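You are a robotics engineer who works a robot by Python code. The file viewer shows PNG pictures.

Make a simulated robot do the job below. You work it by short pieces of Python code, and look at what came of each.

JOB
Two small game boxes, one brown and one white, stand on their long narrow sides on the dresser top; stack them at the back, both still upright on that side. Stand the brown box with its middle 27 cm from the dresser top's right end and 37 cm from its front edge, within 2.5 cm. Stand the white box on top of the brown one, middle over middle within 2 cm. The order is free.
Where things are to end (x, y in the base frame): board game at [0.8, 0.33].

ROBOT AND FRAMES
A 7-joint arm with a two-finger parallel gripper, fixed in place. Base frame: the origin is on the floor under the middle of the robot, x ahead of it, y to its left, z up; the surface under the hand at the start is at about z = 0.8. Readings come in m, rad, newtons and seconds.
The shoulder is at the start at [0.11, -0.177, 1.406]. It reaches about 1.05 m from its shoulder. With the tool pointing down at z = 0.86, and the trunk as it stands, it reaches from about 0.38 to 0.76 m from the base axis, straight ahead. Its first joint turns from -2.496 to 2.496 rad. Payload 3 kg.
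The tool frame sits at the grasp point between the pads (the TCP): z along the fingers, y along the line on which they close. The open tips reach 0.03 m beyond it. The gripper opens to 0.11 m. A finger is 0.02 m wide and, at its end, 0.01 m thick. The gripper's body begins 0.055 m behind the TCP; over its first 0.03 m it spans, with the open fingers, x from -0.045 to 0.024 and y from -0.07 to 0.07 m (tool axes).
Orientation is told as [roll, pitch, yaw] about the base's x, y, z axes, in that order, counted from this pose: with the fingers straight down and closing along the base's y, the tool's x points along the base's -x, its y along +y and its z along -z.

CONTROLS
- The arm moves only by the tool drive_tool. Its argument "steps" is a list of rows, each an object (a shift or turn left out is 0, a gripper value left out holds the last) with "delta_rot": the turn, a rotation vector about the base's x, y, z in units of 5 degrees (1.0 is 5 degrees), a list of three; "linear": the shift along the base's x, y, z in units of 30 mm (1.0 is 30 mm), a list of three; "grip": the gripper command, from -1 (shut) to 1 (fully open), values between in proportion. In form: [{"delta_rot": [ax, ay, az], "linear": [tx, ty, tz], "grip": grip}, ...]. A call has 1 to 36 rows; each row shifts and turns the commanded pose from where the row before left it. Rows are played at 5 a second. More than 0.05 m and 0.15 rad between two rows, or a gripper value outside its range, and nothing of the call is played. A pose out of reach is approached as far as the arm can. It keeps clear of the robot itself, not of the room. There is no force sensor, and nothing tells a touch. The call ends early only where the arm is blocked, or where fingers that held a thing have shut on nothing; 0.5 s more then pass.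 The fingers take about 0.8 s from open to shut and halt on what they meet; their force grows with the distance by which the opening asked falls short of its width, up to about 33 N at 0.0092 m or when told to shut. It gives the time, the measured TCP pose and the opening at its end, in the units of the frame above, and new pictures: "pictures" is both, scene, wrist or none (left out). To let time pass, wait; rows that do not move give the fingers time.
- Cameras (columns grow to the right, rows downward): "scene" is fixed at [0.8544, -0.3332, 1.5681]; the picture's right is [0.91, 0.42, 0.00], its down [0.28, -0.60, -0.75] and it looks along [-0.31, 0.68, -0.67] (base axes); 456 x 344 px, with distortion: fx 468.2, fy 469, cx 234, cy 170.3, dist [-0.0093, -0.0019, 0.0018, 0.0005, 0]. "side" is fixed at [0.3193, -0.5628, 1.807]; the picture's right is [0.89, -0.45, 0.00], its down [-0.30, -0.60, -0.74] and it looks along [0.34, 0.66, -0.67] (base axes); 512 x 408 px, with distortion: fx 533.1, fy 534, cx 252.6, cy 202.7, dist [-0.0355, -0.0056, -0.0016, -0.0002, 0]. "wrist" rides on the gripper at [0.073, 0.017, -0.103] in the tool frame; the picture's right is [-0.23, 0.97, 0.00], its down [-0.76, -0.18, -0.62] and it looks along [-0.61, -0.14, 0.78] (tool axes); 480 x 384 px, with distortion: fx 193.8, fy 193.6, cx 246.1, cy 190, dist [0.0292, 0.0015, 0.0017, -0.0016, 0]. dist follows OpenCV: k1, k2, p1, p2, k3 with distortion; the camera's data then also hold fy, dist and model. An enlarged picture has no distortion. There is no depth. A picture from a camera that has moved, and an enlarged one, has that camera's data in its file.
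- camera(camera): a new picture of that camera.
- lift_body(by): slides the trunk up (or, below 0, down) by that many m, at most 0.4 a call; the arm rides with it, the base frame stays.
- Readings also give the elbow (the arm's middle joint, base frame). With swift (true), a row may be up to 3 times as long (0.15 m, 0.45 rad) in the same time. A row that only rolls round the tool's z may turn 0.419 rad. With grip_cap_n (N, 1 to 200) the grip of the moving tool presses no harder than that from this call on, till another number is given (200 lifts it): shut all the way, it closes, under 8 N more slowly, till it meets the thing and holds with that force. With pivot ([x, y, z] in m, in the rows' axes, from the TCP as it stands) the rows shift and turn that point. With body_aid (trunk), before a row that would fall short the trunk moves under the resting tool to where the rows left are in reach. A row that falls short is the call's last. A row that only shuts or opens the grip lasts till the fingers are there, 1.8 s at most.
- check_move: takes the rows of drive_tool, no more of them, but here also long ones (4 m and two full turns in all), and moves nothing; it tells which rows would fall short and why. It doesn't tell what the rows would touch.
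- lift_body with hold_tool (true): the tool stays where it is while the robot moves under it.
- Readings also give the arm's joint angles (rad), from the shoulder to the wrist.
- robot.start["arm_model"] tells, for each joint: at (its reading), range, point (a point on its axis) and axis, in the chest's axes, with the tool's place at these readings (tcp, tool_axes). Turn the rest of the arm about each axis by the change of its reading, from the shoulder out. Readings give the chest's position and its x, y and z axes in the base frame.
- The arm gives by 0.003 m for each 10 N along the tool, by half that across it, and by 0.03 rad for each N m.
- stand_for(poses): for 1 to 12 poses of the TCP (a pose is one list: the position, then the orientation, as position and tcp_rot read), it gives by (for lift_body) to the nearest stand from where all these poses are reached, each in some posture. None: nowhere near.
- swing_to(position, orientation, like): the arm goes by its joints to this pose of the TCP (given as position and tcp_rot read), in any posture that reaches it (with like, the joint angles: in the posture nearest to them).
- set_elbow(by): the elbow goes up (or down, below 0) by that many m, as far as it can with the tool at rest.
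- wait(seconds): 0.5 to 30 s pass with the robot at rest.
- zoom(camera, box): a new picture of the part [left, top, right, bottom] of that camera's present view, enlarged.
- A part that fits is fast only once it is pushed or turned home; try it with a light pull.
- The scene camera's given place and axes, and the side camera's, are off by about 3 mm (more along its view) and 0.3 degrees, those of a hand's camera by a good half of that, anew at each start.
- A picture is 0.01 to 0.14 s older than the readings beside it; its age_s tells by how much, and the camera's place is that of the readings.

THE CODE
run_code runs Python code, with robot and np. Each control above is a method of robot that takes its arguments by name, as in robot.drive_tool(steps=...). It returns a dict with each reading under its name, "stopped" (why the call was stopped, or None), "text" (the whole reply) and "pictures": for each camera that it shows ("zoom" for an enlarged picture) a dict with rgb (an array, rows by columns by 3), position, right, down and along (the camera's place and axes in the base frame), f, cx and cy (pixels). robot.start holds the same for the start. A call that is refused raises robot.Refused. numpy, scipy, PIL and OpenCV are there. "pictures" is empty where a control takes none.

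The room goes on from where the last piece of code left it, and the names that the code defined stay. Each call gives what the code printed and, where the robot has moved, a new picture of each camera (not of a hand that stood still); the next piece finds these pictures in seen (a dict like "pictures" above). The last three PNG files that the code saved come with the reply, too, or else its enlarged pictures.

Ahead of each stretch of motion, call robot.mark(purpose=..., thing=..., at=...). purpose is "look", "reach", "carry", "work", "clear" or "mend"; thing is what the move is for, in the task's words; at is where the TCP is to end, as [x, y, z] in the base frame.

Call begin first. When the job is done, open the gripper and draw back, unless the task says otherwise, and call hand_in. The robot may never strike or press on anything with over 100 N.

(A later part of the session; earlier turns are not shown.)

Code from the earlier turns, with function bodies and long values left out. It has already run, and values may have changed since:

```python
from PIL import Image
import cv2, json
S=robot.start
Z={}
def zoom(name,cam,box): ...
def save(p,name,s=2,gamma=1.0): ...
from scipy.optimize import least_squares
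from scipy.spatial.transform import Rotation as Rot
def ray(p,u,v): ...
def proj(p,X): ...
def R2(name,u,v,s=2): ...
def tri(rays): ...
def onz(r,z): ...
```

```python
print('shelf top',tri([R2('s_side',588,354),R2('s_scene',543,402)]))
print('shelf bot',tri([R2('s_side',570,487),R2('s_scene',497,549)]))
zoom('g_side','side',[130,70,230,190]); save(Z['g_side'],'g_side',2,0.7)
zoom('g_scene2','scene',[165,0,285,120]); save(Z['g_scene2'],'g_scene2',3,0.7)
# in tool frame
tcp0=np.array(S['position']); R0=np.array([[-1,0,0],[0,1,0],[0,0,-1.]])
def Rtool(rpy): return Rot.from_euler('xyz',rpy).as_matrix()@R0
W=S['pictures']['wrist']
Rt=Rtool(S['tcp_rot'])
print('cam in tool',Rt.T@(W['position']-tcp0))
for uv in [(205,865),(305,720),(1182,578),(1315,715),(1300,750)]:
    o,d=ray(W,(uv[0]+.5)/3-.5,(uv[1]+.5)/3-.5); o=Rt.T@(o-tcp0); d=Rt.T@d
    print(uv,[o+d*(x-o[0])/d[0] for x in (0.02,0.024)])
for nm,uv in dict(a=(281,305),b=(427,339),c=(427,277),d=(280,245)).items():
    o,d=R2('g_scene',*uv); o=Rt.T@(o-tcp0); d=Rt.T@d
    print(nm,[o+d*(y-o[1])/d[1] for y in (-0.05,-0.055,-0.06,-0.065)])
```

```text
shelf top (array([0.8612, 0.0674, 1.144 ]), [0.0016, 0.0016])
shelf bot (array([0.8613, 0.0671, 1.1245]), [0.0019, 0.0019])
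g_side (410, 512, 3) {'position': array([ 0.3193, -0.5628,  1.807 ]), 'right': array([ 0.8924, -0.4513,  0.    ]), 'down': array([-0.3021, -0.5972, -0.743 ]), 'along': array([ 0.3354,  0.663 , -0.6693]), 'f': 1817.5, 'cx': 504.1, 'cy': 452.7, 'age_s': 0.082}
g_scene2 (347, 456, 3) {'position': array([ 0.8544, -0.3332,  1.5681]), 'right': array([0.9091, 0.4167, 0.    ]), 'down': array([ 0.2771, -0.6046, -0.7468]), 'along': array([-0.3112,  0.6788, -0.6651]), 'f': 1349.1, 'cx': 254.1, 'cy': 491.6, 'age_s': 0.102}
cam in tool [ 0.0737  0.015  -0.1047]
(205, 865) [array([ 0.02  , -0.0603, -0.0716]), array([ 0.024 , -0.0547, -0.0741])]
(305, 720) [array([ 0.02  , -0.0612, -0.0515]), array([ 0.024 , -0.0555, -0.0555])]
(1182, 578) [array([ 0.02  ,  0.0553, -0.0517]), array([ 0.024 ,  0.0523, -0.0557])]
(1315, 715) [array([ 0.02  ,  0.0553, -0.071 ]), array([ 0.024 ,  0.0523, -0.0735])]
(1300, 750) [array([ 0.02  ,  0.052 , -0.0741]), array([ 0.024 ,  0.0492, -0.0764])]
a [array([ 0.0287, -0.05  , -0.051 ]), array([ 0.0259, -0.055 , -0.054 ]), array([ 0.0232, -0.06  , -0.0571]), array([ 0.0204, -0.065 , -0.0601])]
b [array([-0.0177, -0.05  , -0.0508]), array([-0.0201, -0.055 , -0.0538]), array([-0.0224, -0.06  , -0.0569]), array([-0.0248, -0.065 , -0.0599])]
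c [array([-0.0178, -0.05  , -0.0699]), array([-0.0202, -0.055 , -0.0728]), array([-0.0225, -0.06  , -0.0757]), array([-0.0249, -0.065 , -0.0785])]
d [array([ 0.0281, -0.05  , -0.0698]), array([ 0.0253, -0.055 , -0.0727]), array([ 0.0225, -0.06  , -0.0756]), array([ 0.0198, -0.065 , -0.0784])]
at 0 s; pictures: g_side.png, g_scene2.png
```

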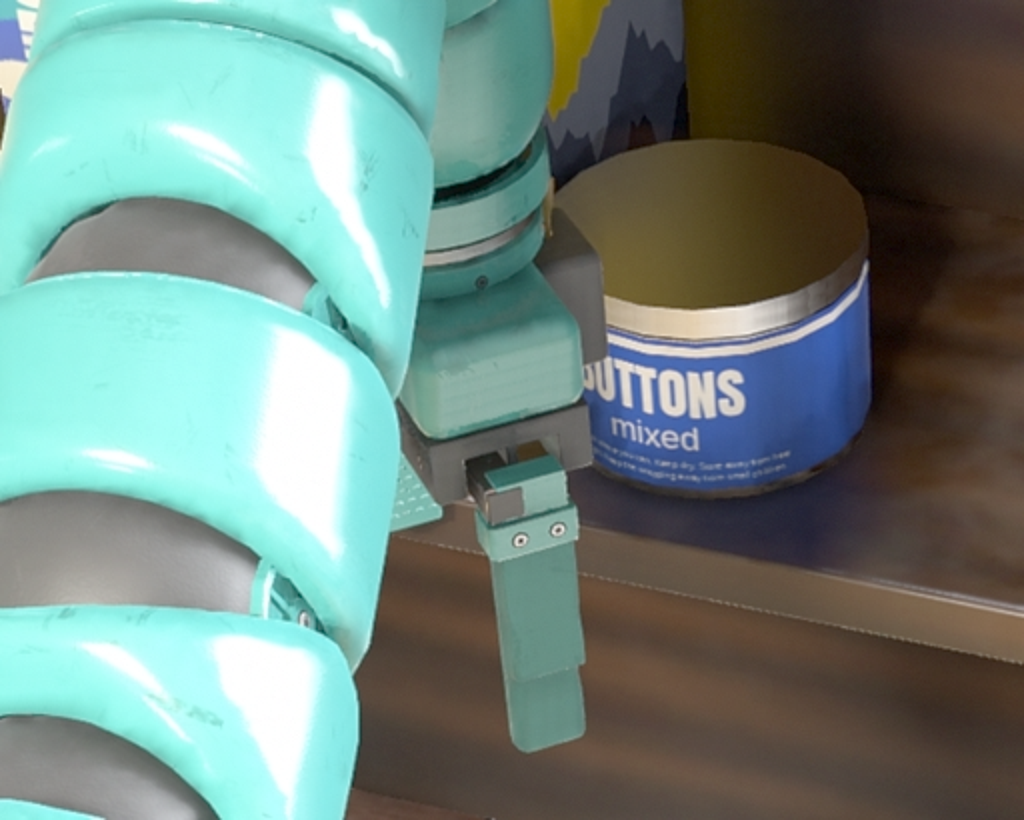

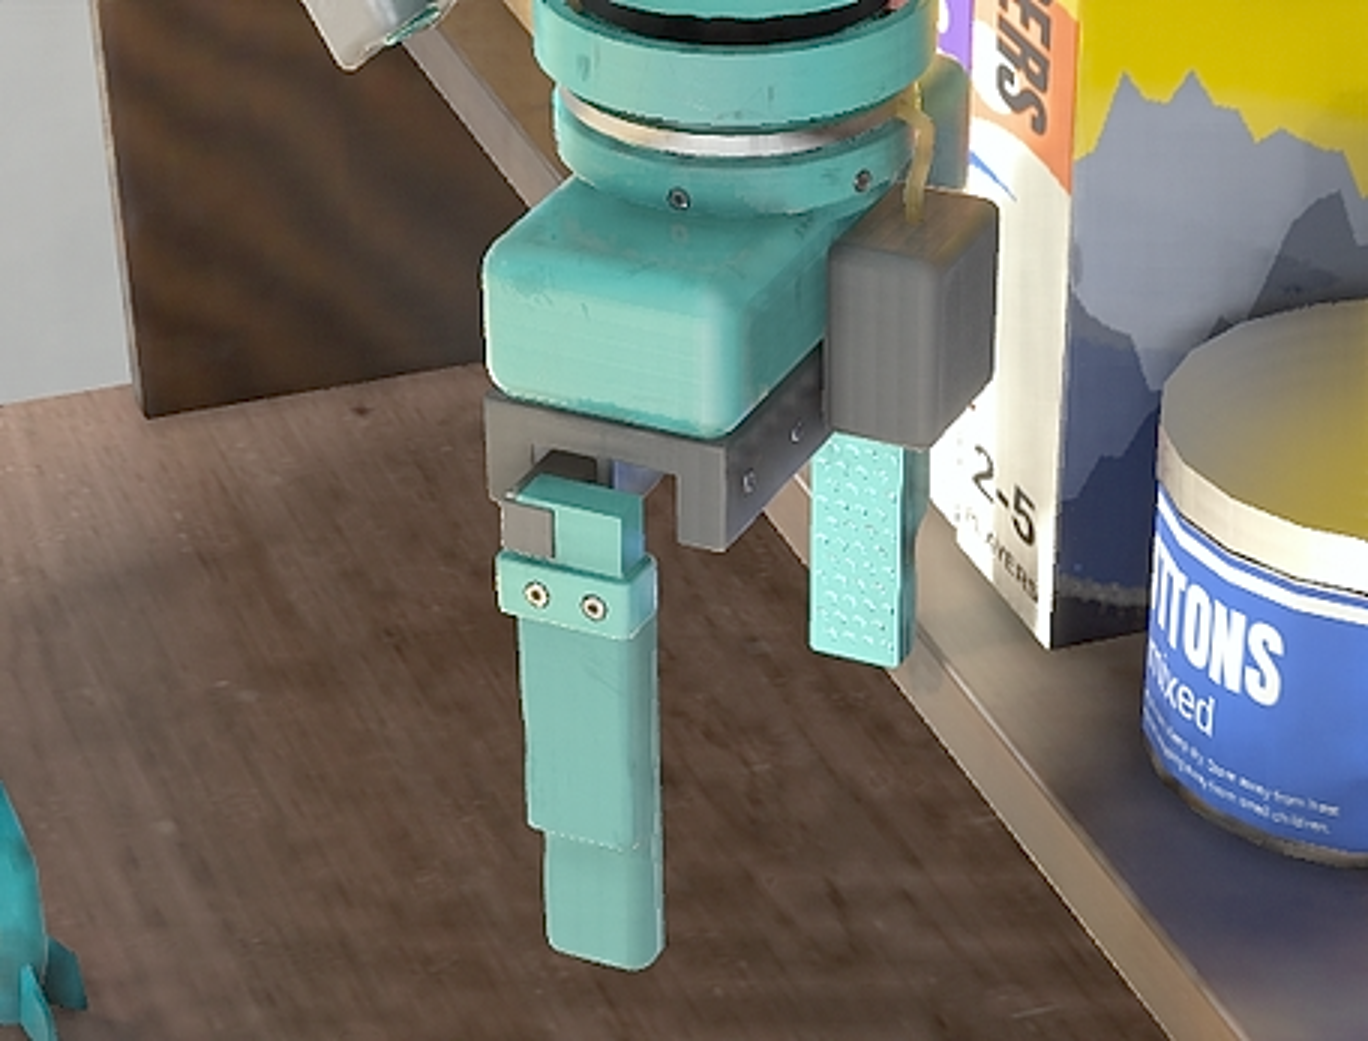

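```python
from PIL import ImageDraw
AM=S['arm_model']; Cp=np.array(S['chest position']); Ca=np.array(S['chest axes'])
p=S['pictures']['side']; im=Image.fromarray(p['rgb']).resize((1536,1224),Image.LANCZOS); dr=ImageDraw.Draw(im)
for i,(pt,ax) in enumerate(zip(AM['point'],AM['axis'])):
    P=Cp+Ca.T@np.array(pt); a=Ca.T@np.array(ax); a/=np.linalg.norm(a)
    u=(proj(p,P)+.5)*3; u1=(proj(p,P+0.05*a)+.5)*3;u2=(proj(p,P-0.05*a)+.5)*3
    dr.ellipse([u[0]-6,u[1]-6,u[0]+6,u[1]+6],fill='red'); dr.line([*u1,*u2],fill='red',width=2); dr.text((u[0]+8,u[1]+8),str(i+1),fill='yellow')
im.save('arm.png')
# bundle adjustment
obs=[('b',(-1,1,1),[('b_scene',156,234),('b_side',295,466),('b_wrist',234,135)]),
('b',(-1,-1,1),[('b_scene',217,373),('b_side',481,512),('b_wrist',145,355)]),
('b',(1,1,1),[('b_scene',681,94),('b_side',513,95),('b_wrist',792,503)]),
('b',(1,-1,1),[('b_scene',757,224),('b_side',683,135),('b_wrist',672,680)]),
('b',(-1,1,0),[('b_scene',175,500),('b_side',332,716),('b_wrist',303,82)]),
('b',(-1,-1,0),[('b_scene',234,636),('b_side',506,765)]),
('b',(1,-1,0),[('b_scene',739,488),('b_side',697,385)]),
('b',(1,1,0),[('b_wrist',753,391)]),
('w',(-1,1,1),[('w_scene',280,407),('w_wrist',189,422)]),
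('w',(-1,-1,1),[('w_scene',395,487),('w_side',582,463),('w_wrist',197,513)]),
('w',(1,1,1),[('w_scene',590,50),('w_side',325,82),('w_wrist',767,452),('s_scene',400,526)]),
('w',(1,-1,1),[('w_side',439,70)]),
('w',(-1,1,0),[('w_scene',237,607),('w_side',432,718),('w_wrist',241,211)]),
('w',(-1,-1,0),[('w_scene',341,683),('w_side',550,704)]),
('w',(1,1,0),[('w_side',309,322),('w_wrist',743,238)])]
def campert(name,x):
    c=name.split('_')[1].rstrip('2'); i={'scene':0,'side':1,'wrist':2}[c]
    p=dict(Z[name]); d=x[6*i:6*i+6]; Rm=Rot.from_rotvec(d[3:]).as_matrix()
    p['position']=p['position']+d[:3]
    for k in('right','down','along'): p[k]=Rm@p[k]
    return p
def corner(b,sg,zt):
    cx,cy,yaw,L,T,H=b
    return np.array([cx+sg[0]*L/2*np.cos(yaw)-sg[1]*T/2*np.sin(yaw),cy+sg[0]*L/2*np.sin(yaw)+sg[1]*T/2*np.cos(yaw),zt+sg[2]*H])
def res(x):
    r=[]; zt=x[18]; B={'b':x[19:25],'w':x[25:31]}
    Cx,Cy,a,pl,pd,ps,bd,sd,sz=x[31:40]
    dv=np.array([np.cos(a),np.sin(a),0]); lv=np.array([-np.sin(a),np.cos(a),0]); C=np.array([Cx,Cy,zt])
    def pt(X,n,u,v,sig=0.0007):
        o,d=ray(campert(n,x),(u+.5)/2-.5,(v+.5)/2-.5); r.extend(np.cross(X-o,d)/sig)
    def ln(X,dirn,n,u,v,sig=0.001):
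        o,d=ray(campert(n,x),(u+.5)/2-.5,(v+.5)/2-.5); nn=np.cross(d,dirn); nn/=np.linalg.norm(nn); r.append((X-o)@nn/sig)
    for k,sg,os_ in obs:
        for n,u,v in os_: pt(corner(B[k],sg,zt),n,u,v)
    pt(C,'d_side',535,740,0.002); pt(C,'d_wrist',43,468,0.0015)
    for n,u,v in [('d_side',0,586),('d_scene',117,76),('d_wrist',178,0)]: ln(C,lv,n,u,v,0.002)
    ln(C,dv,'w_side',966,264,0.0015); ln(C,dv,'w_side',840,819,0.0015); ln(C,dv,'w_wrist',130,443,0.0015)
    Pn=C+pl*lv+pd*dv
    pt(Pn,'w_side',700,765); pt(Pn,'w_wrist',162,376); pt(C+ps*lv+pd*dv,'w_side',768,781)
    ez=np.array([0,0,1.])
    ln(Pn,ez,'w_side',823,0); ln(Pn,ez,'s_side',652,0); ln(Pn,ez,'w_scene',441,693); ln(Pn,ez,'s_scene',675,0)
    for n,u,v in [('d_side',0,168),('w_side',30,68),('w_side',780,234)]: ln(C+bd*dv,lv,n,u,v)
    Sh=C+sd*dv+pl*lv; Sh[2]=sz
    for n,u,v in [('s_side',0,373),('s_side',560,485),('s_scene',68,0),('s_scene',483,538),('d_wrist',925,0),('d_wrist',620,328),('w_wrist',959,266),('d_side',110,72)]: ln(Sh,lv,n,u,v)
    for i,s in enumerate([1,1,0.55]):
        r.extend(x[6*i:6*i+3]/(0.0025*s)); r.extend(x[6*i+3:6*i+6]/(0.0035*s))
    return np.array(r)
x0=np.r_[np.zeros(18),0.8,0.585,0.26,0.785,0.139,0.049,0.1,0.8465,0.19,1.257,0.159,0.035,0.1,0.733,-0.115,0.785,0.037,0.222,0.018,0.44,0.219,1.124]
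sol=least_squares(res,x0); xs=sol.x
sd_=np.sqrt(np.diag(np.linalg.inv(sol.jac.T@sol.jac)))
print('cost',sol.cost,len(sol.fun)); print(xs[:18].reshape(3,6)); print('zt',xs[18],sd_[18]);print('brown',xs[19:25],sd_[19:25]);print('white',xs[25:31],sd_[25:31]);print('dresser',xs[31:],sd_[31:])
```

```text
cost 19.249732594377175 165
[[ 0.0011 -0.0012 -0.     -0.0003  0.0033 -0.0008]
 [ 0.0001  0.0005 -0.0018  0.0025  0.0004  0.0021]
 [-0.0004  0.0002  0.0005  0.0001  0.0005 -0.0006]]
zt 0.8010394663302548 0.002322860964408747
brown [0.5834 0.2609 0.7881 0.1384 0.0488 0.0985] [0.0013 0.0014 0.0029 0.0005 0.0004 0.0006]
white [0.8446 0.1902 1.2704 0.1582 0.0344 0.0986] [0.0016 0.0015 0.0029 0.0006 0.0004 0.0006]
dresser [ 0.7315 -0.1134  0.7856  0.0379  0.2233  0.0192  0.4379  0.2212  1.122 ] [0.0018 0.0017 0.002  0.0009 0.0013 0.0011 0.0017 0.0023 0.0029]
at 0 s; pictures: arm.png
```

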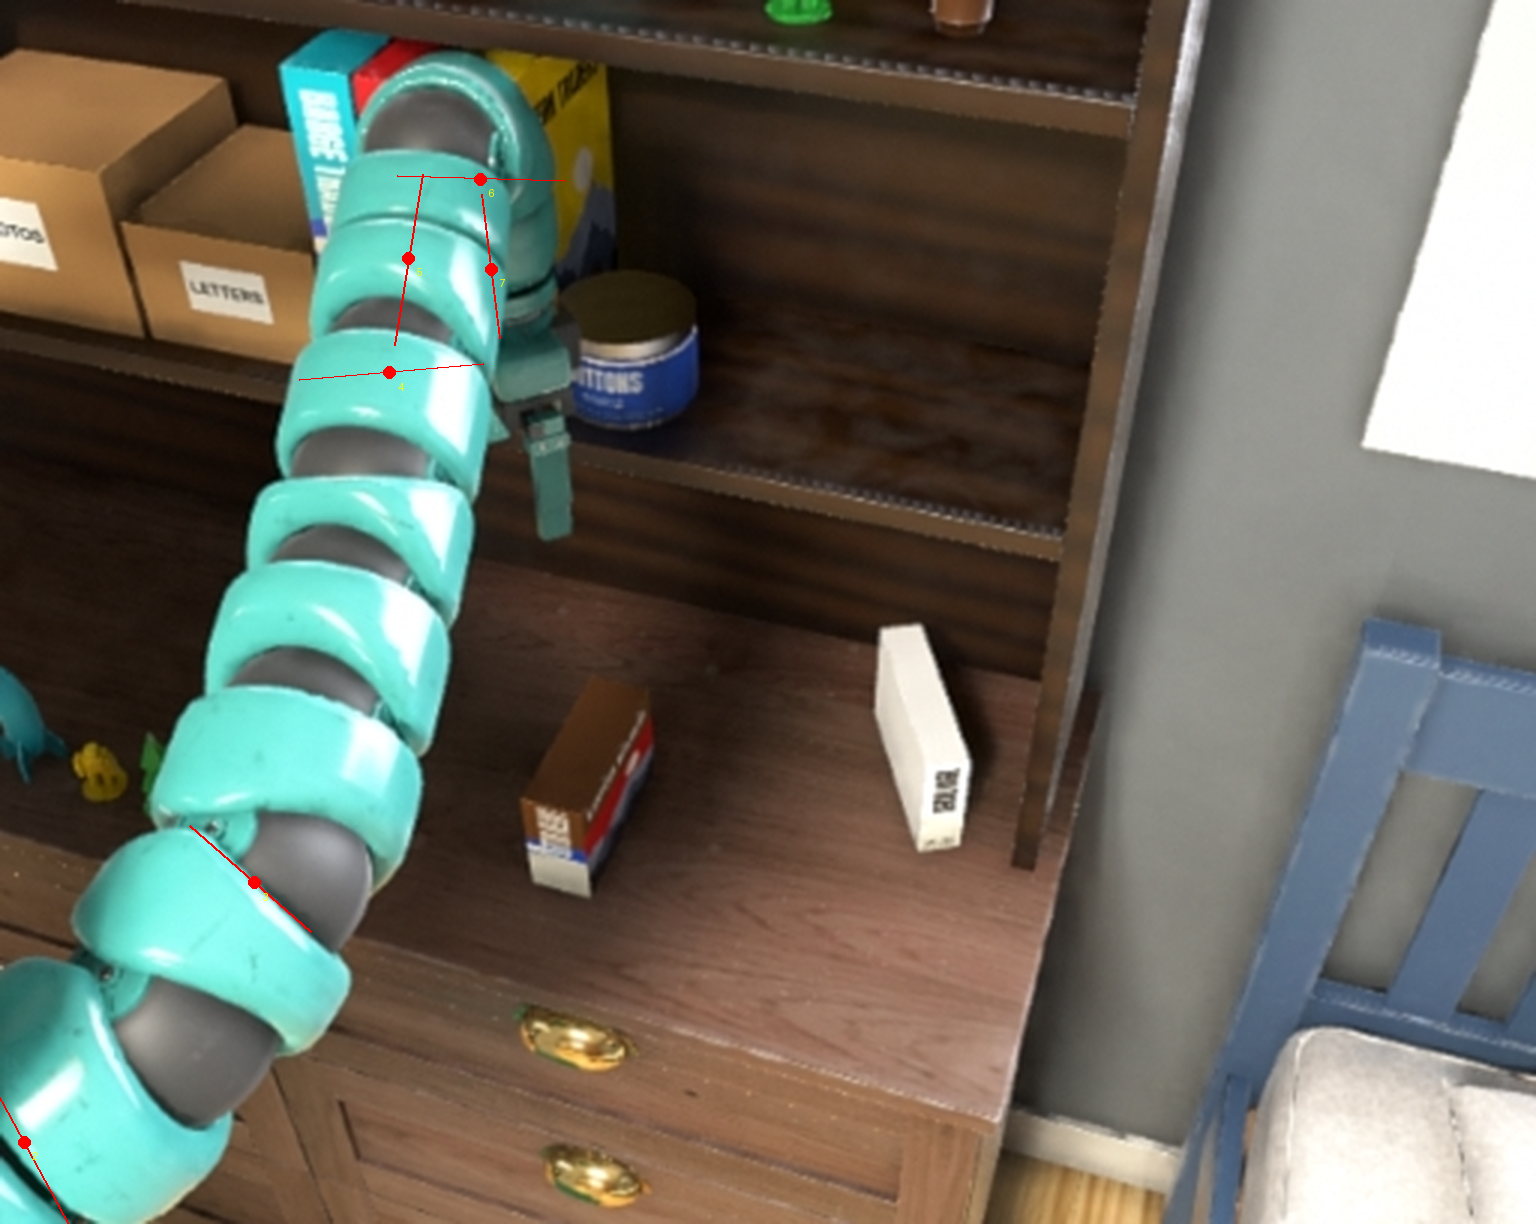

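```python
ZT=0.8005
C=np.array([xs[31],xs[32],0]); aD=xs[33]; dv=np.array([np.cos(aD),np.sin(aD),0]); lv=np.array([-np.sin(aD),np.cos(aD),0]); ez=np.array([0,0,1.])
def toD(P): P=np.array(P,float); return np.array([(P-C)@dv,(P-C)@lv,P[...,2]]).T
def fromD(d,l,z): return C+d*dv+l*lv+z*ez
print('goal',fromD(.37,.27,.8),toD([.8,.33,.8]))
Bx=xs[19:25].copy(); Wx=xs[25:31].copy()
print('brown',toD([*Bx[:2],0]),'white',toD([*Wx[:2],0]))
wa=np.array([np.cos(Wx[2]),np.sin(Wx[2]),0]); wr=np.array([wa[1],-wa[0],0]); wf=np.array([*Wx[:2],0])-wa*Wx[3]/2
for l in (0.0379,0.0192):
    P=fromD(0.2233,l,0); print('panel edge s,w',(P-wf)@wa,(P-wf)@wr)
Lk=0.0653
def rx(a): c,s=np.cos(a),np.sin(a); return np.array([[1,0,0],[0,c,-s],[0,s,c]])
def ry(a): c,s=np.cos(a),np.sin(a); return np.array([[c,0,s],[0,1,0],[-s,0,c]])
def rz(a): c,s=np.cos(a),np.sin(a); return np.array([[c,-s,0],[s,c,0],[0,0,1]])
def fk(q,chest=None,dz=0):
    chest=Cp if chest is None else np.array(chest)
    P=np.array([0.1073,-0.1773,0.0853]); R=rz(-q[0]); pts=[P.copy()]
    def adv(l):
        nonlocal P; P=P+R@np.array([0,0,-l]); pts.append(P.copy())
    adv(0.0847)
    for i in range(3): R=R@ry(-q[1]); adv(Lk)
    for i in range(2): R=R@rx(-q[2]); adv(Lk)
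    for i in range(4): R=R@ry(-q[3]); adv(Lk)
    R=R@rz(-q[4]); adv(0.059)
    for i in range(3): R=R@ry(-q[5]); adv(Lk if i<2 else 0.06)
    R=R@rz(-q[6]); adv(0.135)
    pts=np.array(pts)@Ca+chest+dz*ez
    return pts,Ca.T@R@R0
pts,R=fk(AM['at']); print(pts); print(R); print([Cp+Ca.T@np.array(p) for p in AM['point']])
```

```text
goal [0.8022 0.3392 0.8   ] [0.362 0.265 0.8  ]
brown [0.16   0.3693 0.    ] white [0.2946 0.1346 0.    ]
panel edge s,w -0.029062199072072314 0.052373401416547574
panel edge s,w -0.03777706351571043 0.06891852570526208
[[ 0.1107 -0.1778  1.405 ]
 [ 0.1106 -0.1779  1.3203]
 [ 0.148  -0.1689  1.2676]
 [ 0.2086 -0.1545  1.2478]
 [ 0.2688 -0.1402  1.2686]
 [ 0.3199 -0.1046  1.2882]
 [ 0.3555 -0.0522  1.304 ]
 [ 0.3899 -0.0001  1.3233]
 [ 0.4229  0.0514  1.3463]
 [ 0.4544  0.1021  1.3727]
 [ 0.4843  0.1519  1.4024]
 [ 0.5113  0.197   1.4293]
 [ 0.5442  0.2518  1.4158]
 [ 0.5653  0.287   1.3651]
 [ 0.5652  0.287   1.3051]
 [ 0.565   0.287   1.1701]]
[[-1.      0.0006 -0.0011]
 [ 0.0006  1.      0.    ]
 [ 0.0011  0.     -1.    ]]
[array([ 0.1107, -0.1778,  1.405 ]), array([ 0.2086, -0.1545,  1.2478]), array([ 0.3197, -0.1047,  1.2883]), array([0.4538, 0.1015, 1.3729]), array([0.4835, 0.1511, 1.4027]), array([0.5645, 0.2861, 1.3657]), array([0.5646, 0.2861, 1.3057])]
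at 0 s; pictures: none, as the robot has not moved
```

```python
def Rgrip(yaw_deg,tilt_deg,roll_deg=0):
    return rz(np.radians(yaw_deg))@ry(-np.radians(90-tilt_deg))@R0@rz(np.radians(roll_deg))
def rpy_of(R): return Rot.from_matrix(R@R0.T).as_euler('xyz')
def boxpts(lo,hi,n=0.005):
    g=[np.linspace(a,b,max(2,int(round((b-a)/n))+1)) for a,b in zip(lo,hi)]
    P=np.stack(np.meshgrid(*g,indexing='ij'),-1).reshape(-1,3)
    m=np.any(np.isclose(P,lo)|np.isclose(P,hi),axis=1); return P[m]
def cyl(r,z0,z1):
    a=np.linspace(0,2*np.pi,48,endpoint=False); return np.array([[r*np.cos(t),r*np.sin(t),z] for t in a for z in np.linspace(z0,z1,12)])
camR=np.array([[-0.23,0.97,0],[-0.76,-0.18,-0.62],[-0.61,-0.14,0.78]])
def handparts(w):
    return dict(body=boxpts([-.024,-.055,-.106],[.024,.055,-.055]),motor=boxpts([-.045,-.02,-.108],[-.024,.02,-.066]),
      wrist=cyl(.042,-.2,-.106),cam=boxpts([-.022,-.015,-.03],[.022,.015,0.002])@camR+np.array([.073,.017,-.103]),
      fl=boxpts([-.011,w/2,-.055],[.011,w/2+.015,.03]),fr=boxpts([-.011,-w/2-.015,-.055],[.011,-w/2,.03]))
def sdbox(Q,lo,hi):
    lo=np.array(lo);hi=np.array(hi);d=np.abs(Q-(lo+hi)/2)-(hi-lo)/2
    return np.linalg.norm(np.maximum(d,0),axis=-1)+np.minimum(d.max(-1),0)
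OBS=dict(panel=([.2233,.019,.8],[.445,.0379,2]),shelf=([.221,.03,1.122],[.44,1.26,1.144]),top=([0,0,0],[.445,1.28,ZT]),back=([.4379,0,.8],[.46,1.28,2]),shelfstuff=([.24,.33,1.144],[.44,1.26,1.42]))
def sdgame(P,b,z0=ZT):
    Q=(P-np.array([b[0],b[1],z0]))@rz(b[2]); return sdbox(Q,[-b[3]/2,-b[4]/2,0],[b[3]/2,b[4]/2,b[5]])
def clear(p,R,w,games={}):
    out={}
    for k,Pt in handparts(w).items():
        P=Pt@R.T+p; Q=toD(P)
        for o,(lo,hi) in OBS.items():
            d=sdbox(Q,lo,hi).min()
            if o not in out or d<out[o][0]: out[o]=(round(float(d),4),k)
        for o,(b,z0) in games.items():
            d=sdgame(P,b,z0).min(); oo=o+('_f' if k in('fl','fr') else '')
            if oo not in out or d<out[oo][0]: out[oo]=(round(float(d),4),k)
    return out
yw=np.degrees(Wx[2]); print(yw)
for roll in (0,180):
  for th in (0,10,20,30):
    for eps in (0,5,10):
      print(roll,th,eps,[(s,clear(wf+s*wa+0.875*ez,Rgrip(yw-eps,th,roll),0.06)['panel']) for s in (0,0.005,0.01,0.02,0.03)],clear(wf+0.875*ez,Rgrip(yw-eps,th,roll),0.06)['top'])
ba=np.array([np.cos(Bx[2]),np.sin(Bx[2]),0]); bf=np.array([*Bx[:2],0])-ba*Bx[3]/2
def P6(p,R): return [*map(float,p),*map(float,rpy_of(R))]
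for roll,th in ((0,20),(180,8)):
    poses=[P6(bf-0.03*ba+0.91*ez,Rgrip(45,35,roll)),P6(bf+0.03*ba+0.87*ez,Rgrip(45,35,roll)),P6(fromD(.32,.268,.87),Rgrip(45,35,roll)),P6(wf-0.05*wa+0.88*ez,Rgrip(yw,th,roll)),P6(wf+0.875*ez,Rgrip(yw,th,roll)),P6(fromD(.28,.268,.98),Rgrip(45,th,roll))]
    print(robot.stand_for(poses=poses)['text'])
    for p_ in poses: print('  ',robot.stand_for(poses=[p_])['text'])
```

```text
72.7881710929347
0 0 0 [(0, (0.0074, 'fr')), (0.005, (0.0074, 'fr')), (0.01, (0.0074, 'fr')), (0.02, (0.004, 'body')), (0.03, (-0.0004, 'body'))] (-0.0333, 'cam')
0 0 5 [(0, (0.0097, 'fr')), (0.005, (0.0102, 'fr')), (0.01, (0.0106, 'fr')), (0.02, (0.0104, 'body')), (0.03, (0.0024, 'body'))] (-0.0333, 'cam')
0 0 10 [(0, (0.0116, 'fr')), (0.005, (0.0125, 'fr')), (0.01, (0.0134, 'fr')), (0.02, (0.0151, 'fr')), (0.03, (0.009, 'body'))] (-0.0333, 'cam')
0 10 0 [(0, (0.0074, 'fr')), (0.005, (0.0074, 'fr')), (0.01, (0.0074, 'fr')), (0.02, (-0.0004, 'body')), (0.03, (-0.0019, 'body'))] (-0.0113, 'cam')
0 10 5 [(0, (0.0097, 'fr')), (0.005, (0.0101, 'fr')), (0.01, (0.0106, 'fr')), (0.02, (0.0058, 'body')), (0.03, (0.0023, 'body'))] (-0.0113, 'cam')
0 10 10 [(0, (0.0116, 'fr')), (0.005, (0.0125, 'fr')), (0.01, (0.0134, 'fr')), (0.02, (0.0119, 'body')), (0.03, (0.0069, 'body'))] (-0.0113, 'cam')
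0 20 0 [(0, (0.0074, 'fr')), (0.005, (0.0071, 'body')), (0.01, (0.0027, 'body')), (0.02, (-0.0019, 'body')), (0.03, (-0.0019, 'body'))] (0.0133, 'cam')
0 20 5 [(0, (0.0097, 'fr')), (0.005, (0.0101, 'fr')), (0.01, (0.0086, 'body')), (0.02, (0.0017, 'body')), (0.03, (0.0024, 'body'))] (0.0133, 'cam')
0 20 10 [(0, (0.0116, 'fr')), (0.005, (0.0125, 'fr')), (0.01, (0.0134, 'fr')), (0.02, (0.0066, 'body')), (0.03, (0.0069, 'body'))] (0.0133, 'cam')
0 30 0 [(0, (0.0046, 'body')), (0.005, (0.0002, 'body')), (0.01, (-0.0018, 'body')), (0.02, (-0.0017, 'body')), (0.03, (-0.0019, 'body'))] (0.0397, 'cam')
0 30 5 [(0, (0.0097, 'fr')), (0.005, (0.0058, 'body')), (0.01, (0.0014, 'body')), (0.02, (0.0015, 'body')), (0.03, (0.0023, 'body'))] (0.0397, 'cam')
0 30 10 [(0, (0.0116, 'fr')), (0.005, (0.0114, 'body')), (0.01, (0.0071, 'body')), (0.02, (0.0052, 'body')), (0.03, (0.0068, 'body'))] (0.0397, 'cam')
180 0 0 [(0, (0.0074, 'fl')), (0.005, (0.0074, 'fl')), (0.01, (0.0074, 'fl')), (0.02, (0.004, 'body')), (0.03, (-0.0004, 'body'))] (0.0295, 'motor')
180 0 5 [(0, (0.0097, 'fl')), (0.005, (0.0102, 'fl')), (0.01, (0.0106, 'fl')), (0.02, (0.0104, 'body')), (0.03, (0.0024, 'body'))] (0.0295, 'motor')
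180 0 10 [(0, (0.0116, 'fl')), (0.005, (0.0125, 'fl')), (0.01, (0.0134, 'fl')), (0.02, (0.0151, 'fl')), (0.03, (0.009, 'body'))] (0.0295, 'motor')
180 10 0 [(0, (0.0074, 'fl')), (0.005, (0.0074, 'fl')), (0.01, (0.0074, 'fl')), (0.02, (-0.0004, 'body')), (0.03, (-0.0019, 'body'))] (0.0416, 'motor')
180 10 5 [(0, (0.0097, 'fl')), (0.005, (0.0101, 'fl')), (0.01, (0.0106, 'fl')), (0.02, (0.0058, 'body')), (0.03, (0.0023, 'body'))] (0.0416, 'motor')
180 10 10 [(0, (0.0116, 'fl')), (0.005, (0.0125, 'fl')), (0.01, (0.0134, 'fl')), (0.02, (0.0119, 'body')), (0.03, (0.0069, 'body'))] (0.0416, 'motor')
180 20 0 [(0, (0.0074, 'fl')), (0.005, (0.0071, 'body')), (0.01, (0.0027, 'body')), (0.02, (-0.0019, 'body')), (0.03, (-0.0019, 'body'))] (0.0539, 'fl')
180 20 5 [(0, (0.0097, 'fl')), (0.005, (0.0101, 'fl')), (0.01, (0.0086, 'body')), (0.02, (0.0017, 'body')), (0.03, (0.0024, 'body'))] (0.0539, 'fl')
180 20 10 [(0, (0.0116, 'fl')), (0.005, (0.0125, 'fl')), (0.01, (0.0134, 'fl')), (0.02, (0.0066, 'body')), (0.03, (0.0069, 'body'))] (0.0539, 'fl')
180 30 0 [(0, (0.0046, 'body')), (0.005, (0.0002, 'body')), (0.01, (-0.0018, 'body')), (0.02, (-0.0017, 'body')), (0.03, (-0.0019, 'body'))] (0.05, 'fr')
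180 30 5 [(0, (0.0097, 'fl')), (0.005, (0.0058, 'body')), (0.01, (0.0014, 'body')), (0.02, (0.0015, 'body')), (0.03, (0.0023, 'body'))] (0.05, 'fr')
180 30 10 [(0, (0.0116, 'fl')), (0.005, (0.0114, 'body')), (0.01, (0.0071, 'body')), (0.02, (0.0052, 'body')), (0.03, (0.0068, 'body'))] (0.05, 'fr')
by: -0.3
   by: 0.0
   by: 0.0
   by: -0.3
   by: -0.3
   by: -0.3
   by: -0.1
by: -0.3
   by: 0.0
   by: 0.0
   by: -0.3
   by: -0.3
   by: -0.4
   by: -0.1
at 0 s; pictures: scene, wrist, side
```

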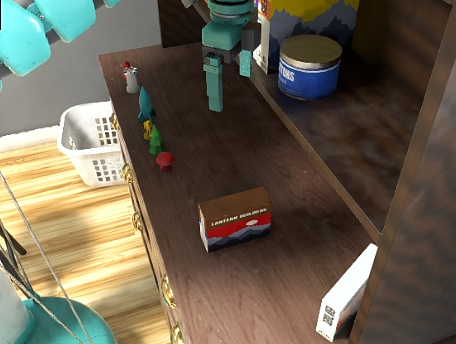

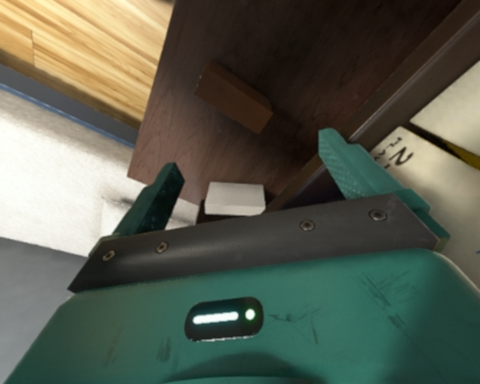

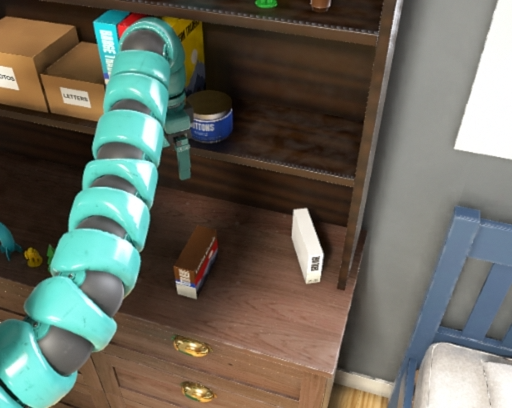

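```python
RNG=np.array(AM['range']); GAIN=np.array([1,3,2,4,1,3,1.])
def perr(q,p,R,dz):
    pts,Rq=fk(q,dz=dz); return np.r_[pts[-1]-p,0.3*Rot.from_matrix(Rq@R.T).as_rotvec()]
def ik(p,R,dz,q0,w=0.002):
    q0=np.clip(q0,RNG[:,0]+1e-6,RNG[:,1]-1e-6)
    s=least_squares(lambda q:np.r_[perr(q,p,R,dz),w*GAIN*(q-q0)],q0,bounds=(RNG[:,0],RNG[:,1]),max_nfev=60)
    return s.x,np.linalg.norm(perr(s.x,p,R,dz))
def armclear(q,dz,chest=None):
    pts,_=fk(q,chest=chest,dz=dz); Q=toD(pts[1:-1]); rad=np.linspace(.065,.045,len(Q))
    return {o:round(float((sdbox(Q,lo,hi)-rad).min()),3) for o,(lo,hi) in OBS.items() if o in('top','panel','shelf')}
def family(p,R,dz,n=24):
    rng=np.random.default_rng(0); out=[]
    for i in range(n):
        q0=rng.uniform(RNG[:,0],RNG[:,1]); q0[0]=rng.uniform(-1.5,1)
        q,e=ik(p,R,dz,q0,w=0.0005)
        if e<0.001: out.append(q)
    out.sort(key=lambda q:q[0])
    for q in out: print('   ',np.round(q,2),armclear(q,dz))
for nm,p,R,dz in [('brown grasp',bf+0.03*ba+0.87*ez,Rgrip(45,35),0),('brown grasp',bf+0.03*ba+0.87*ez,Rgrip(45,45),-0.25),('brown place',fromD(.32,.268,.87),Rgrip(45,45),0),('brown place',fromD(.32,.268,.87),Rgrip(45,45),-.25),('white',wf+0.005*wa+0.878*ez,Rgrip(yw-3,21),-0.25),('white',wf+0.005*wa+0.878*ez,Rgrip(yw-3,21),-0.3),('stack',fromD(.28,.268,.98),Rgrip(45,21),-0.3)]:
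    print(nm,dz); family(p,R,dz,14)
```

```text
brown grasp 0
    [-1.26  0.    0.63  0.42  0.62 -0.28  0.81] {'panel': 0.349, 'shelf': 0.229, 'top': 0.102}
    [-0.54  0.05 -0.26  0.47 -0.19 -0.38 -0.42] {'panel': 0.349, 'shelf': 0.229, 'top': 0.102}
    [-0.44  0.04 -0.39  0.46  2.83  0.36  2.54] {'panel': 0.349, 'shelf': 0.229, 'top': 0.102}
    [-0.3   0.02 -0.53  0.44 -0.45 -0.33 -0.81] {'panel': 0.349, 'shelf': 0.229, 'top': 0.102}
    [-0.3   0.02 -0.54  0.44 -0.45 -0.33 -0.81] {'panel': 0.349, 'shelf': 0.229, 'top': 0.102}
brown grasp -0.25
    [-0.93  0.24  0.63  0.52  1.18 -0.57  0.59] {'panel': 0.341, 'shelf': 0.206, 'top': 0.12}
    [-0.93  0.24  0.63  0.52  1.17 -0.57  0.59] {'panel': 0.341, 'shelf': 0.206, 'top': 0.12}
    [-0.68  0.24 -0.36  0.56 -0.74 -0.68 -0.52] {'panel': 0.341, 'shelf': 0.206, 'top': 0.12}
    [-0.56  0.24 -0.6   0.53  2.06  0.6   2.48] {'panel': 0.341, 'shelf': 0.206, 'top': 0.12}
    [-0.54  0.24 -0.63  0.53 -1.12 -0.59 -0.67] {'panel': 0.341, 'shelf': 0.206, 'top': 0.12}
    [-0.54  0.24 -0.63  0.53 -1.12 -0.59 -0.67] {'panel': 0.341, 'shelf': 0.206, 'top': 0.12}
    [-0.54  0.24 -0.63  0.53 -1.12 -0.59 -0.67] {'panel': 0.341, 'shelf': 0.206, 'top': 0.12}
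brown place 0
    [-0.82  0.44  0.15 -0.02 -2.64  0.17  2.56] {'panel': 0.185, 'shelf': 0.07, 'top': 0.12}
    [-0.82  0.45  0.15 -0.03  0.51 -0.17 -0.6 ] {'panel': 0.185, 'shelf': 0.07, 'top': 0.12}
    [-0.76  0.41  0.12  0.04 -2.75  0.21  2.7 ] {'panel': 0.185, 'shelf': 0.073, 'top': 0.12}
    [-0.71  0.4   0.08  0.05 -2.8   0.22  2.75] {'panel': 0.185, 'shelf': 0.073, 'top': 0.12}
    [-0.67  0.39  0.05  0.06  0.3  -0.22 -0.37] {'panel': 0.185, 'shelf': 0.074, 'top': 0.12}
    [-0.64  0.39  0.04  0.06 -2.86  0.22  2.79] {'panel': 0.185, 'shelf': 0.074, 'top': 0.12}
    [-0.56  0.49 -0.02 -0.1   0.43 -0.11 -0.55] {'panel': 0.185, 'shelf': 0.067, 'top': 0.12}
    [-0.5   0.4  -0.05  0.06  0.17 -0.21 -0.29] {'panel': 0.185, 'shelf': 0.074, 'top': 0.12}
    [-0.45  0.48 -0.09 -0.08  0.28 -0.11 -0.39] {'panel': 0.185, 'shelf': 0.068, 'top': 0.12}
    [-0.45  0.4  -0.09  0.04  0.13 -0.21 -0.27] {'panel': 0.185, 'shelf': 0.073, 'top': 0.12}
    [-0.4   0.41 -0.12  0.02  0.1  -0.19 -0.25] {'panel': 0.185, 'shelf': 0.073, 'top': 0.12}
brown place -0.25
    [-1.21  0.51  0.43  0.09  0.36 -0.39 -0.44] {'panel': 0.185, 'shelf': 0.074, 'top': 0.12}
    [-1.04  0.45  0.33  0.17 -2.76  0.44  2.84] {'panel': 0.185, 'shelf': 0.074, 'top': 0.12}
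    [-0.86  0.43  0.21  0.21  0.32 -0.47 -0.22] {'panel': 0.185, 'shelf': 0.074, 'top': 0.104}
    [-0.79  0.43  0.16  0.22 -2.86  0.47  2.94] {'panel': 0.185, 'shelf': 0.074, 'top': 0.1}
    [-0.79  0.43  0.16  0.22 -2.86  0.47  2.94] {'panel': 0.185, 'shelf': 0.074, 'top': 0.1}
    [-0.53  0.43 -0.04  0.23  0.11 -0.48 -0.16] {'panel': 0.185, 'shelf': 0.074, 'top': 0.096}
    [-0.23  0.44 -0.27  0.19 -0.06 -0.45 -0.1 ] {'panel': 0.185, 'shelf': 0.074, 'top': 0.112}
    [-0.1   0.46 -0.35  0.15 -0.09 -0.42 -0.05] {'panel': 0.185, 'shelf': 0.074, 'top': 0.12}
    [-0.01  0.49 -0.4   0.11 -0.07 -0.39 -0.  ] {'panel': 0.185, 'shelf': 0.074, 'top': 0.12}
    [ 0.05  0.65 -0.45 -0.08  0.28 -0.23  0.01] {'panel': 0.185, 'shelf': 0.074, 'top': 0.12}
white -0.25
    [-0.82  0.47  0.5   0.06 -1.83  0.48  1.77] {'panel': 0.064, 'shelf': 0.178, 'top': 0.081}
    [-0.81  0.46  0.49  0.06  1.33 -0.48 -1.36] {'panel': 0.064, 'shelf': 0.178, 'top': 0.081}
    [-0.74  0.43  0.45  0.1  -1.77  0.47  1.88] {'panel': 0.064, 'shelf': 0.178, 'top': 0.081}
    [-0.59  0.4   0.36  0.16 -1.78  0.47  2.01] {'panel': 0.064, 'shelf': 0.178, 'top': 0.081}
    [-0.55  0.4   0.34  0.17 -1.79  0.47  2.03] {'panel': 0.064, 'shelf': 0.178, 'top': 0.081}
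    [-0.55  0.4   0.34  0.17 -1.79  0.47  2.03] {'panel': 0.064, 'shelf': 0.178, 'top': 0.081}
    [-0.32  0.38  0.18  0.21 -1.92  0.46  2.13] {'panel': 0.064, 'shelf': 0.178, 'top': 0.081}
    [-0.22  0.38  0.1   0.22 -2.    0.46  2.16] {'panel': 0.064, 'shelf': 0.178, 'top': 0.081}
    [-0.14  0.38  0.04  0.22 -2.07  0.46  2.17] {'panel': 0.064, 'shelf': 0.178, 'top': 0.081}
    [ 0.21  0.39 -0.22  0.19  0.84 -0.44 -1.  ] {'panel': 0.064, 'shelf': 0.178, 'top': 0.081}
    [ 0.55  0.5  -0.44  0.03 -2.13  0.32  1.91] {'panel': 0.064, 'shelf': 0.178, 'top': 0.081}
    [ 0.56  0.51 -0.45  0.01  1.06 -0.31 -1.26] {'panel': 0.064, 'shelf': 0.178, 'top': 0.081}
    [ 2.46 -0.42 -0.42 -0.13 -1.76 -0.47 -1.2 ] {'panel': 0.064, 'shelf': 0.178, 'top': 0.081}
white -0.3
    [-0.82  0.49  0.5   0.07 -1.89  0.49  1.86] {'panel': 0.064, 'shelf': 0.178, 'top': 0.081}
    [-0.81  0.49  0.5   0.08  1.26 -0.49 -1.27] {'panel': 0.064, 'shelf': 0.178, 'top': 0.081}
    [-0.75  0.46  0.46  0.11 -1.84  0.49  1.96] {'panel': 0.064, 'shelf': 0.178, 'top': 0.081}
    [-0.57  0.43  0.36  0.17 -1.83  0.49  2.1 ] {'panel': 0.064, 'shelf': 0.178, 'top': 0.081}
    [-0.53  0.42  0.33  0.18 -1.84  0.48  2.13] {'panel': 0.064, 'shelf': 0.178, 'top': 0.081}
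    [-0.44  0.41  0.27  0.2  -1.88  0.48  2.17] {'panel': 0.064, 'shelf': 0.178, 'top': 0.081}
    [-0.36  0.41  0.22  0.21 -1.92  0.48  2.2 ] {'panel': 0.064, 'shelf': 0.178, 'top': 0.081}
    [-0.2   0.41  0.09  0.23 -2.03  0.48  2.24] {'panel': 0.064, 'shelf': 0.178, 'top': 0.081}
    [-0.13  0.41  0.03  0.23 -2.09  0.48  2.25] {'panel': 0.064, 'shelf': 0.178, 'top': 0.081}
    [ 0.21  0.42 -0.22  0.2   0.84 -0.45 -0.91] {'panel': 0.064, 'shelf': 0.178, 'top': 0.081}
    [ 0.57  0.53 -0.45  0.04 -2.12  0.33  2.01] {'panel': 0.064, 'shelf': 0.178, 'top': 0.081}
    [ 0.58  0.54 -0.46  0.02  1.08 -0.32 -1.17] {'panel': 0.064, 'shelf': 0.178, 'top': 0.081}
stack -0.3
    [-1.32  0.4   0.63  0.25  0.83 -0.4  -0.24] {'panel': 0.195, 'shelf': 0.07, 'top': 0.118}
    [-1.27  0.4   0.6   0.26 -2.33  0.41  2.94] {'panel': 0.195, 'shelf': 0.07, 'top': 0.114}
    [-1.16  0.39  0.54  0.29 -2.36  0.42  3.  ] {'panel': 0.195, 'shelf': 0.07, 'top': 0.105}
    [-1.16  0.39  0.54  0.29 -2.36  0.42  3.  ] {'panel': 0.195, 'shelf': 0.07, 'top': 0.105}
    [-0.98  0.38  0.42  0.33  0.67 -0.45 -0.07] {'panel': 0.195, 'shelf': 0.07, 'top': 0.091}
    [-0.65  0.38  0.12  0.38  0.36 -0.49 -0.07] {'panel': 0.195, 'shelf': 0.07, 'top': 0.069}
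    [-0.07  0.38 -0.45  0.33 -0.24 -0.45 -0.21] {'panel': 0.195, 'shelf': 0.07, 'top': 0.09}
    [-0.    0.39 -0.5   0.31  2.86  0.44  2.94] {'panel': 0.195, 'shelf': 0.07, 'top': 0.096}
    [ 0.23  0.41 -0.62  0.24 -0.34 -0.39 -0.11] {'panel': 0.195, 'shelf': 0.07, 'top': 0.121}
    [ 0.23  0.41 -0.62  0.24 -0.34 -0.39 -0.11] {'panel': 0.195, 'shelf': 0.07, 'top': 0.121}
at 0 s; pictures: none, as the robot has not moved
```

```python
from scipy.interpolate import CubicSpline, PchipInterpolator
from math import comb
def bez(ctrl,t):
    ctrl=np.array(ctrl,float); n=len(ctrl)-1
    return sum(comb(n,i)*(1-t)**(n-i)*t**i*ctrl[i] for i in range(n+1))
def ease(n,a=0.3,b=0.3):
    t=(np.arange(n)+.5)/n; v=np.minimum(1,np.minimum(t/a if a else 1,(1-t)/b if b else 1)); s=np.cumsum(v); return s/s[-1]
def g_of(w): return float(np.clip(w/0.11*2-1,-1,1))
# a state is [x,y,z,yaw,tilt,width]
def rows_of(states,s0):
    rows=[];pp=np.array(s0[:3]);Rp=Rgrip(s0[3],s0[4])
    for s in states:
        p=np.array(s[:3]);R=Rgrip(s[3],s[4])
        rows.append(dict(linear=[float(v) for v in (p-pp)/0.03],delta_rot=[float(v) for v in np.degrees(Rot.from_matrix(R@Rp.T).as_rotvec())/5],grip=g_of(s[5])))
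        pp,Rp=p,R
    return rows
def sim(states,s0,q0,dz,games={}):
    q=np.array(q0); rows=rows_of(states,s0)
    for s,r in zip(states,rows):
        R=Rgrip(s[3],s[4]); q,e=ik(np.array(s[:3]),R,dz,q)
        c=clear(np.array(s[:3]),R,s[5],games)
        print(np.round(toD(s[:3]),3),np.round(s[3:5],1),'step %.3f %.3f'%(np.linalg.norm(r['linear'])*.03,np.radians(5*np.linalg.norm(r['delta_rot']))),np.round(q,2),'e%.4f'%e,{k:v for k,v in c.items() if v[0]<0.04},{k:v for k,v in armclear(q,dz).items() if v<0.05})
    print(robot.check_move(steps=rows)['text']); return q
cur=np.array([0.566,0.287,1.1705,0,90,0.11])
TH_B=40; yb=np.degrees(Bx[2]); ab=Rgrip(yb,TH_B)[:,2]
gB=bf+0.035*ba+0.868*ez
preB=gB-0.09*ab
ctrl=[cur,np.r_[cur[:3]-0.075*dv-0.01*ez,14,76,0.10],np.r_[preB-0.02*dv+0.1*ez,36,50,0.085],np.r_[preB,yb,TH_B,0.085]]
st1=[bez(ctrl,t) for t in ease(15)]
G={'brown':(Bx,ZT),'white':(Wx,ZT)}
ext=[np.r_[preB+(gB-preB)*t,yb,TH_B,0.085] for t in ease(5)]
q=sim(st1+ext,cur,S['joint angles'],0,G)
```

```text
[0.164 0.4   1.17 ] [ 0.4 89.6] step 0.002 0.011 [-0.21  0.63 -0.37  0.06  0.24 -0.68  1.03] e0.0000 {'shelf': (0.0002, 'fl'), 'shelfstuff': (0.0193, 'fl')} {}
[0.157 0.4   1.169] [ 1.8 88.2] step 0.007 0.034 [-0.13  0.63 -0.43  0.07  0.25 -0.68  1.04] e0.0000 {'shelf': (0.008, 'fl'), 'shelfstuff': (0.0272, 'fl')} {}
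[0.145 0.399 1.164] [ 4.2 85.7] step 0.012 0.059 [-0.01  0.63 -0.51  0.08  0.24 -0.68  1.05] e0.0000 {'shelf': (0.0208, 'fl')} {}
[0.13  0.398 1.156] [ 7.7 82. ] step 0.018 0.088 [ 0.16  0.63 -0.62  0.1   0.22 -0.66  1.04] e0.0000 {'shelf': (0.038, 'fl')} {}
[0.112 0.395 1.14 ] [12.3 77. ] step 0.024 0.120 [ 0.13  0.59 -0.63  0.12  0.05 -0.68  0.94] e0.0297 {} {}
[0.096 0.391 1.119] [17.2 71.6] step 0.026 0.125 [ 0.1   0.55 -0.63  0.14 -0.12 -0.68  0.81] e0.0631 {} {}
[0.082 0.387 1.095] [22.  66.2] step 0.028 0.127 [-0.52  0.28 -0.63  0.45 -1.42 -0.68 -0.14] e0.0009 {} {}
[0.07  0.382 1.068] [26.8 60.8] step 0.030 0.126 [-0.63  0.24 -0.63  0.5  -1.45 -0.62 -0.33] e0.0000 {} {}
[0.061 0.378 1.039] [31.3 55.6] step 0.031 0.121 [-0.71  0.2  -0.63  0.55 -1.38 -0.57 -0.49] e0.0000 {} {}
[0.055 0.374 1.009] [35.6 50.7] step 0.031 0.114 [-0.74  0.15 -0.62  0.58 -1.24 -0.52 -0.62] e0.0000 {} {}
[0.053 0.371 0.979] [39.5 46.3] step 0.031 0.103 [-0.73  0.11 -0.62  0.6  -1.05 -0.49 -0.74] e0.0000 {} {}
[0.053 0.37  0.955] [42.2 43.2] step 0.024 0.071 [-0.68  0.07 -0.62  0.59 -0.9  -0.46 -0.81] e0.0000 {'brown_f': (0.0392, 'fl')} {}
[0.055 0.369 0.939] [43.9 41.3] step 0.017 0.045 [-0.64  0.05 -0.62  0.59 -0.79 -0.45 -0.86] e0.0000 {'brown_f': (0.0288, 'fl')} {}
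[0.056 0.369 0.929] [44.9 40.3] step 0.010 0.024 [-0.6   0.04 -0.62  0.58 -0.72 -0.44 -0.89] e0.0000 {'brown_f': (0.0238, 'fl')} {}
[0.057 0.369 0.926] [45.2 40. ] step 0.003 0.008 [-0.59  0.03 -0.61  0.57 -0.7  -0.44 -0.9 ] e0.0000 {'brown_f': (0.0225, 'fr')} {}
[0.063 0.369 0.921] [45.2 40. ] step 0.008 0.000 [-0.56  0.03 -0.61  0.56 -0.69 -0.43 -0.88] e0.0000 {'brown_f': (0.0188, 'fl')} {}
[0.082 0.369 0.905] [45.2 40. ] step 0.025 0.000 [-0.47  0.03 -0.59  0.52 -0.64 -0.41 -0.84] e0.0000 {'brown_f': (0.0181, 'fl')} {}
[0.101 0.369 0.889] [45.2 40. ] step 0.025 0.000 [-0.39  0.03 -0.56  0.48 -0.6  -0.39 -0.79] e0.0000 {'brown_f': (0.0181, 'fl')} {}
[0.119 0.369 0.873] [45.2 40. ] step 0.025 0.000 [-0.33  0.04 -0.54  0.45 -0.56 -0.37 -0.73] e0.0000 {'brown': (0.0165, 'body'), 'brown_f': (0.0181, 'fl')} {}
[0.126 0.369 0.868] [45.2 40. ] step 0.008 0.000 [-0.31  0.05 -0.53  0.43 -0.54 -0.36 -0.71] e0.0000 {'top': (0.0398, 'fr'), 'brown': (0.0084, 'body'), 'brown_f': (0.0181, 'fl')} {}
would fall short: row 5, 6, 7, 8, 9, 10, 11, 12, 13, 14 (row 5: joint 3, 6 at its end (1 is at the shoulder); short by 0.021 m and 0.105 rad; another posture of the arm reaches the last pose; with body_aid the robot looks for a place from which the rows are in reach)
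at 0 s; pictures: scene, wrist, side
```

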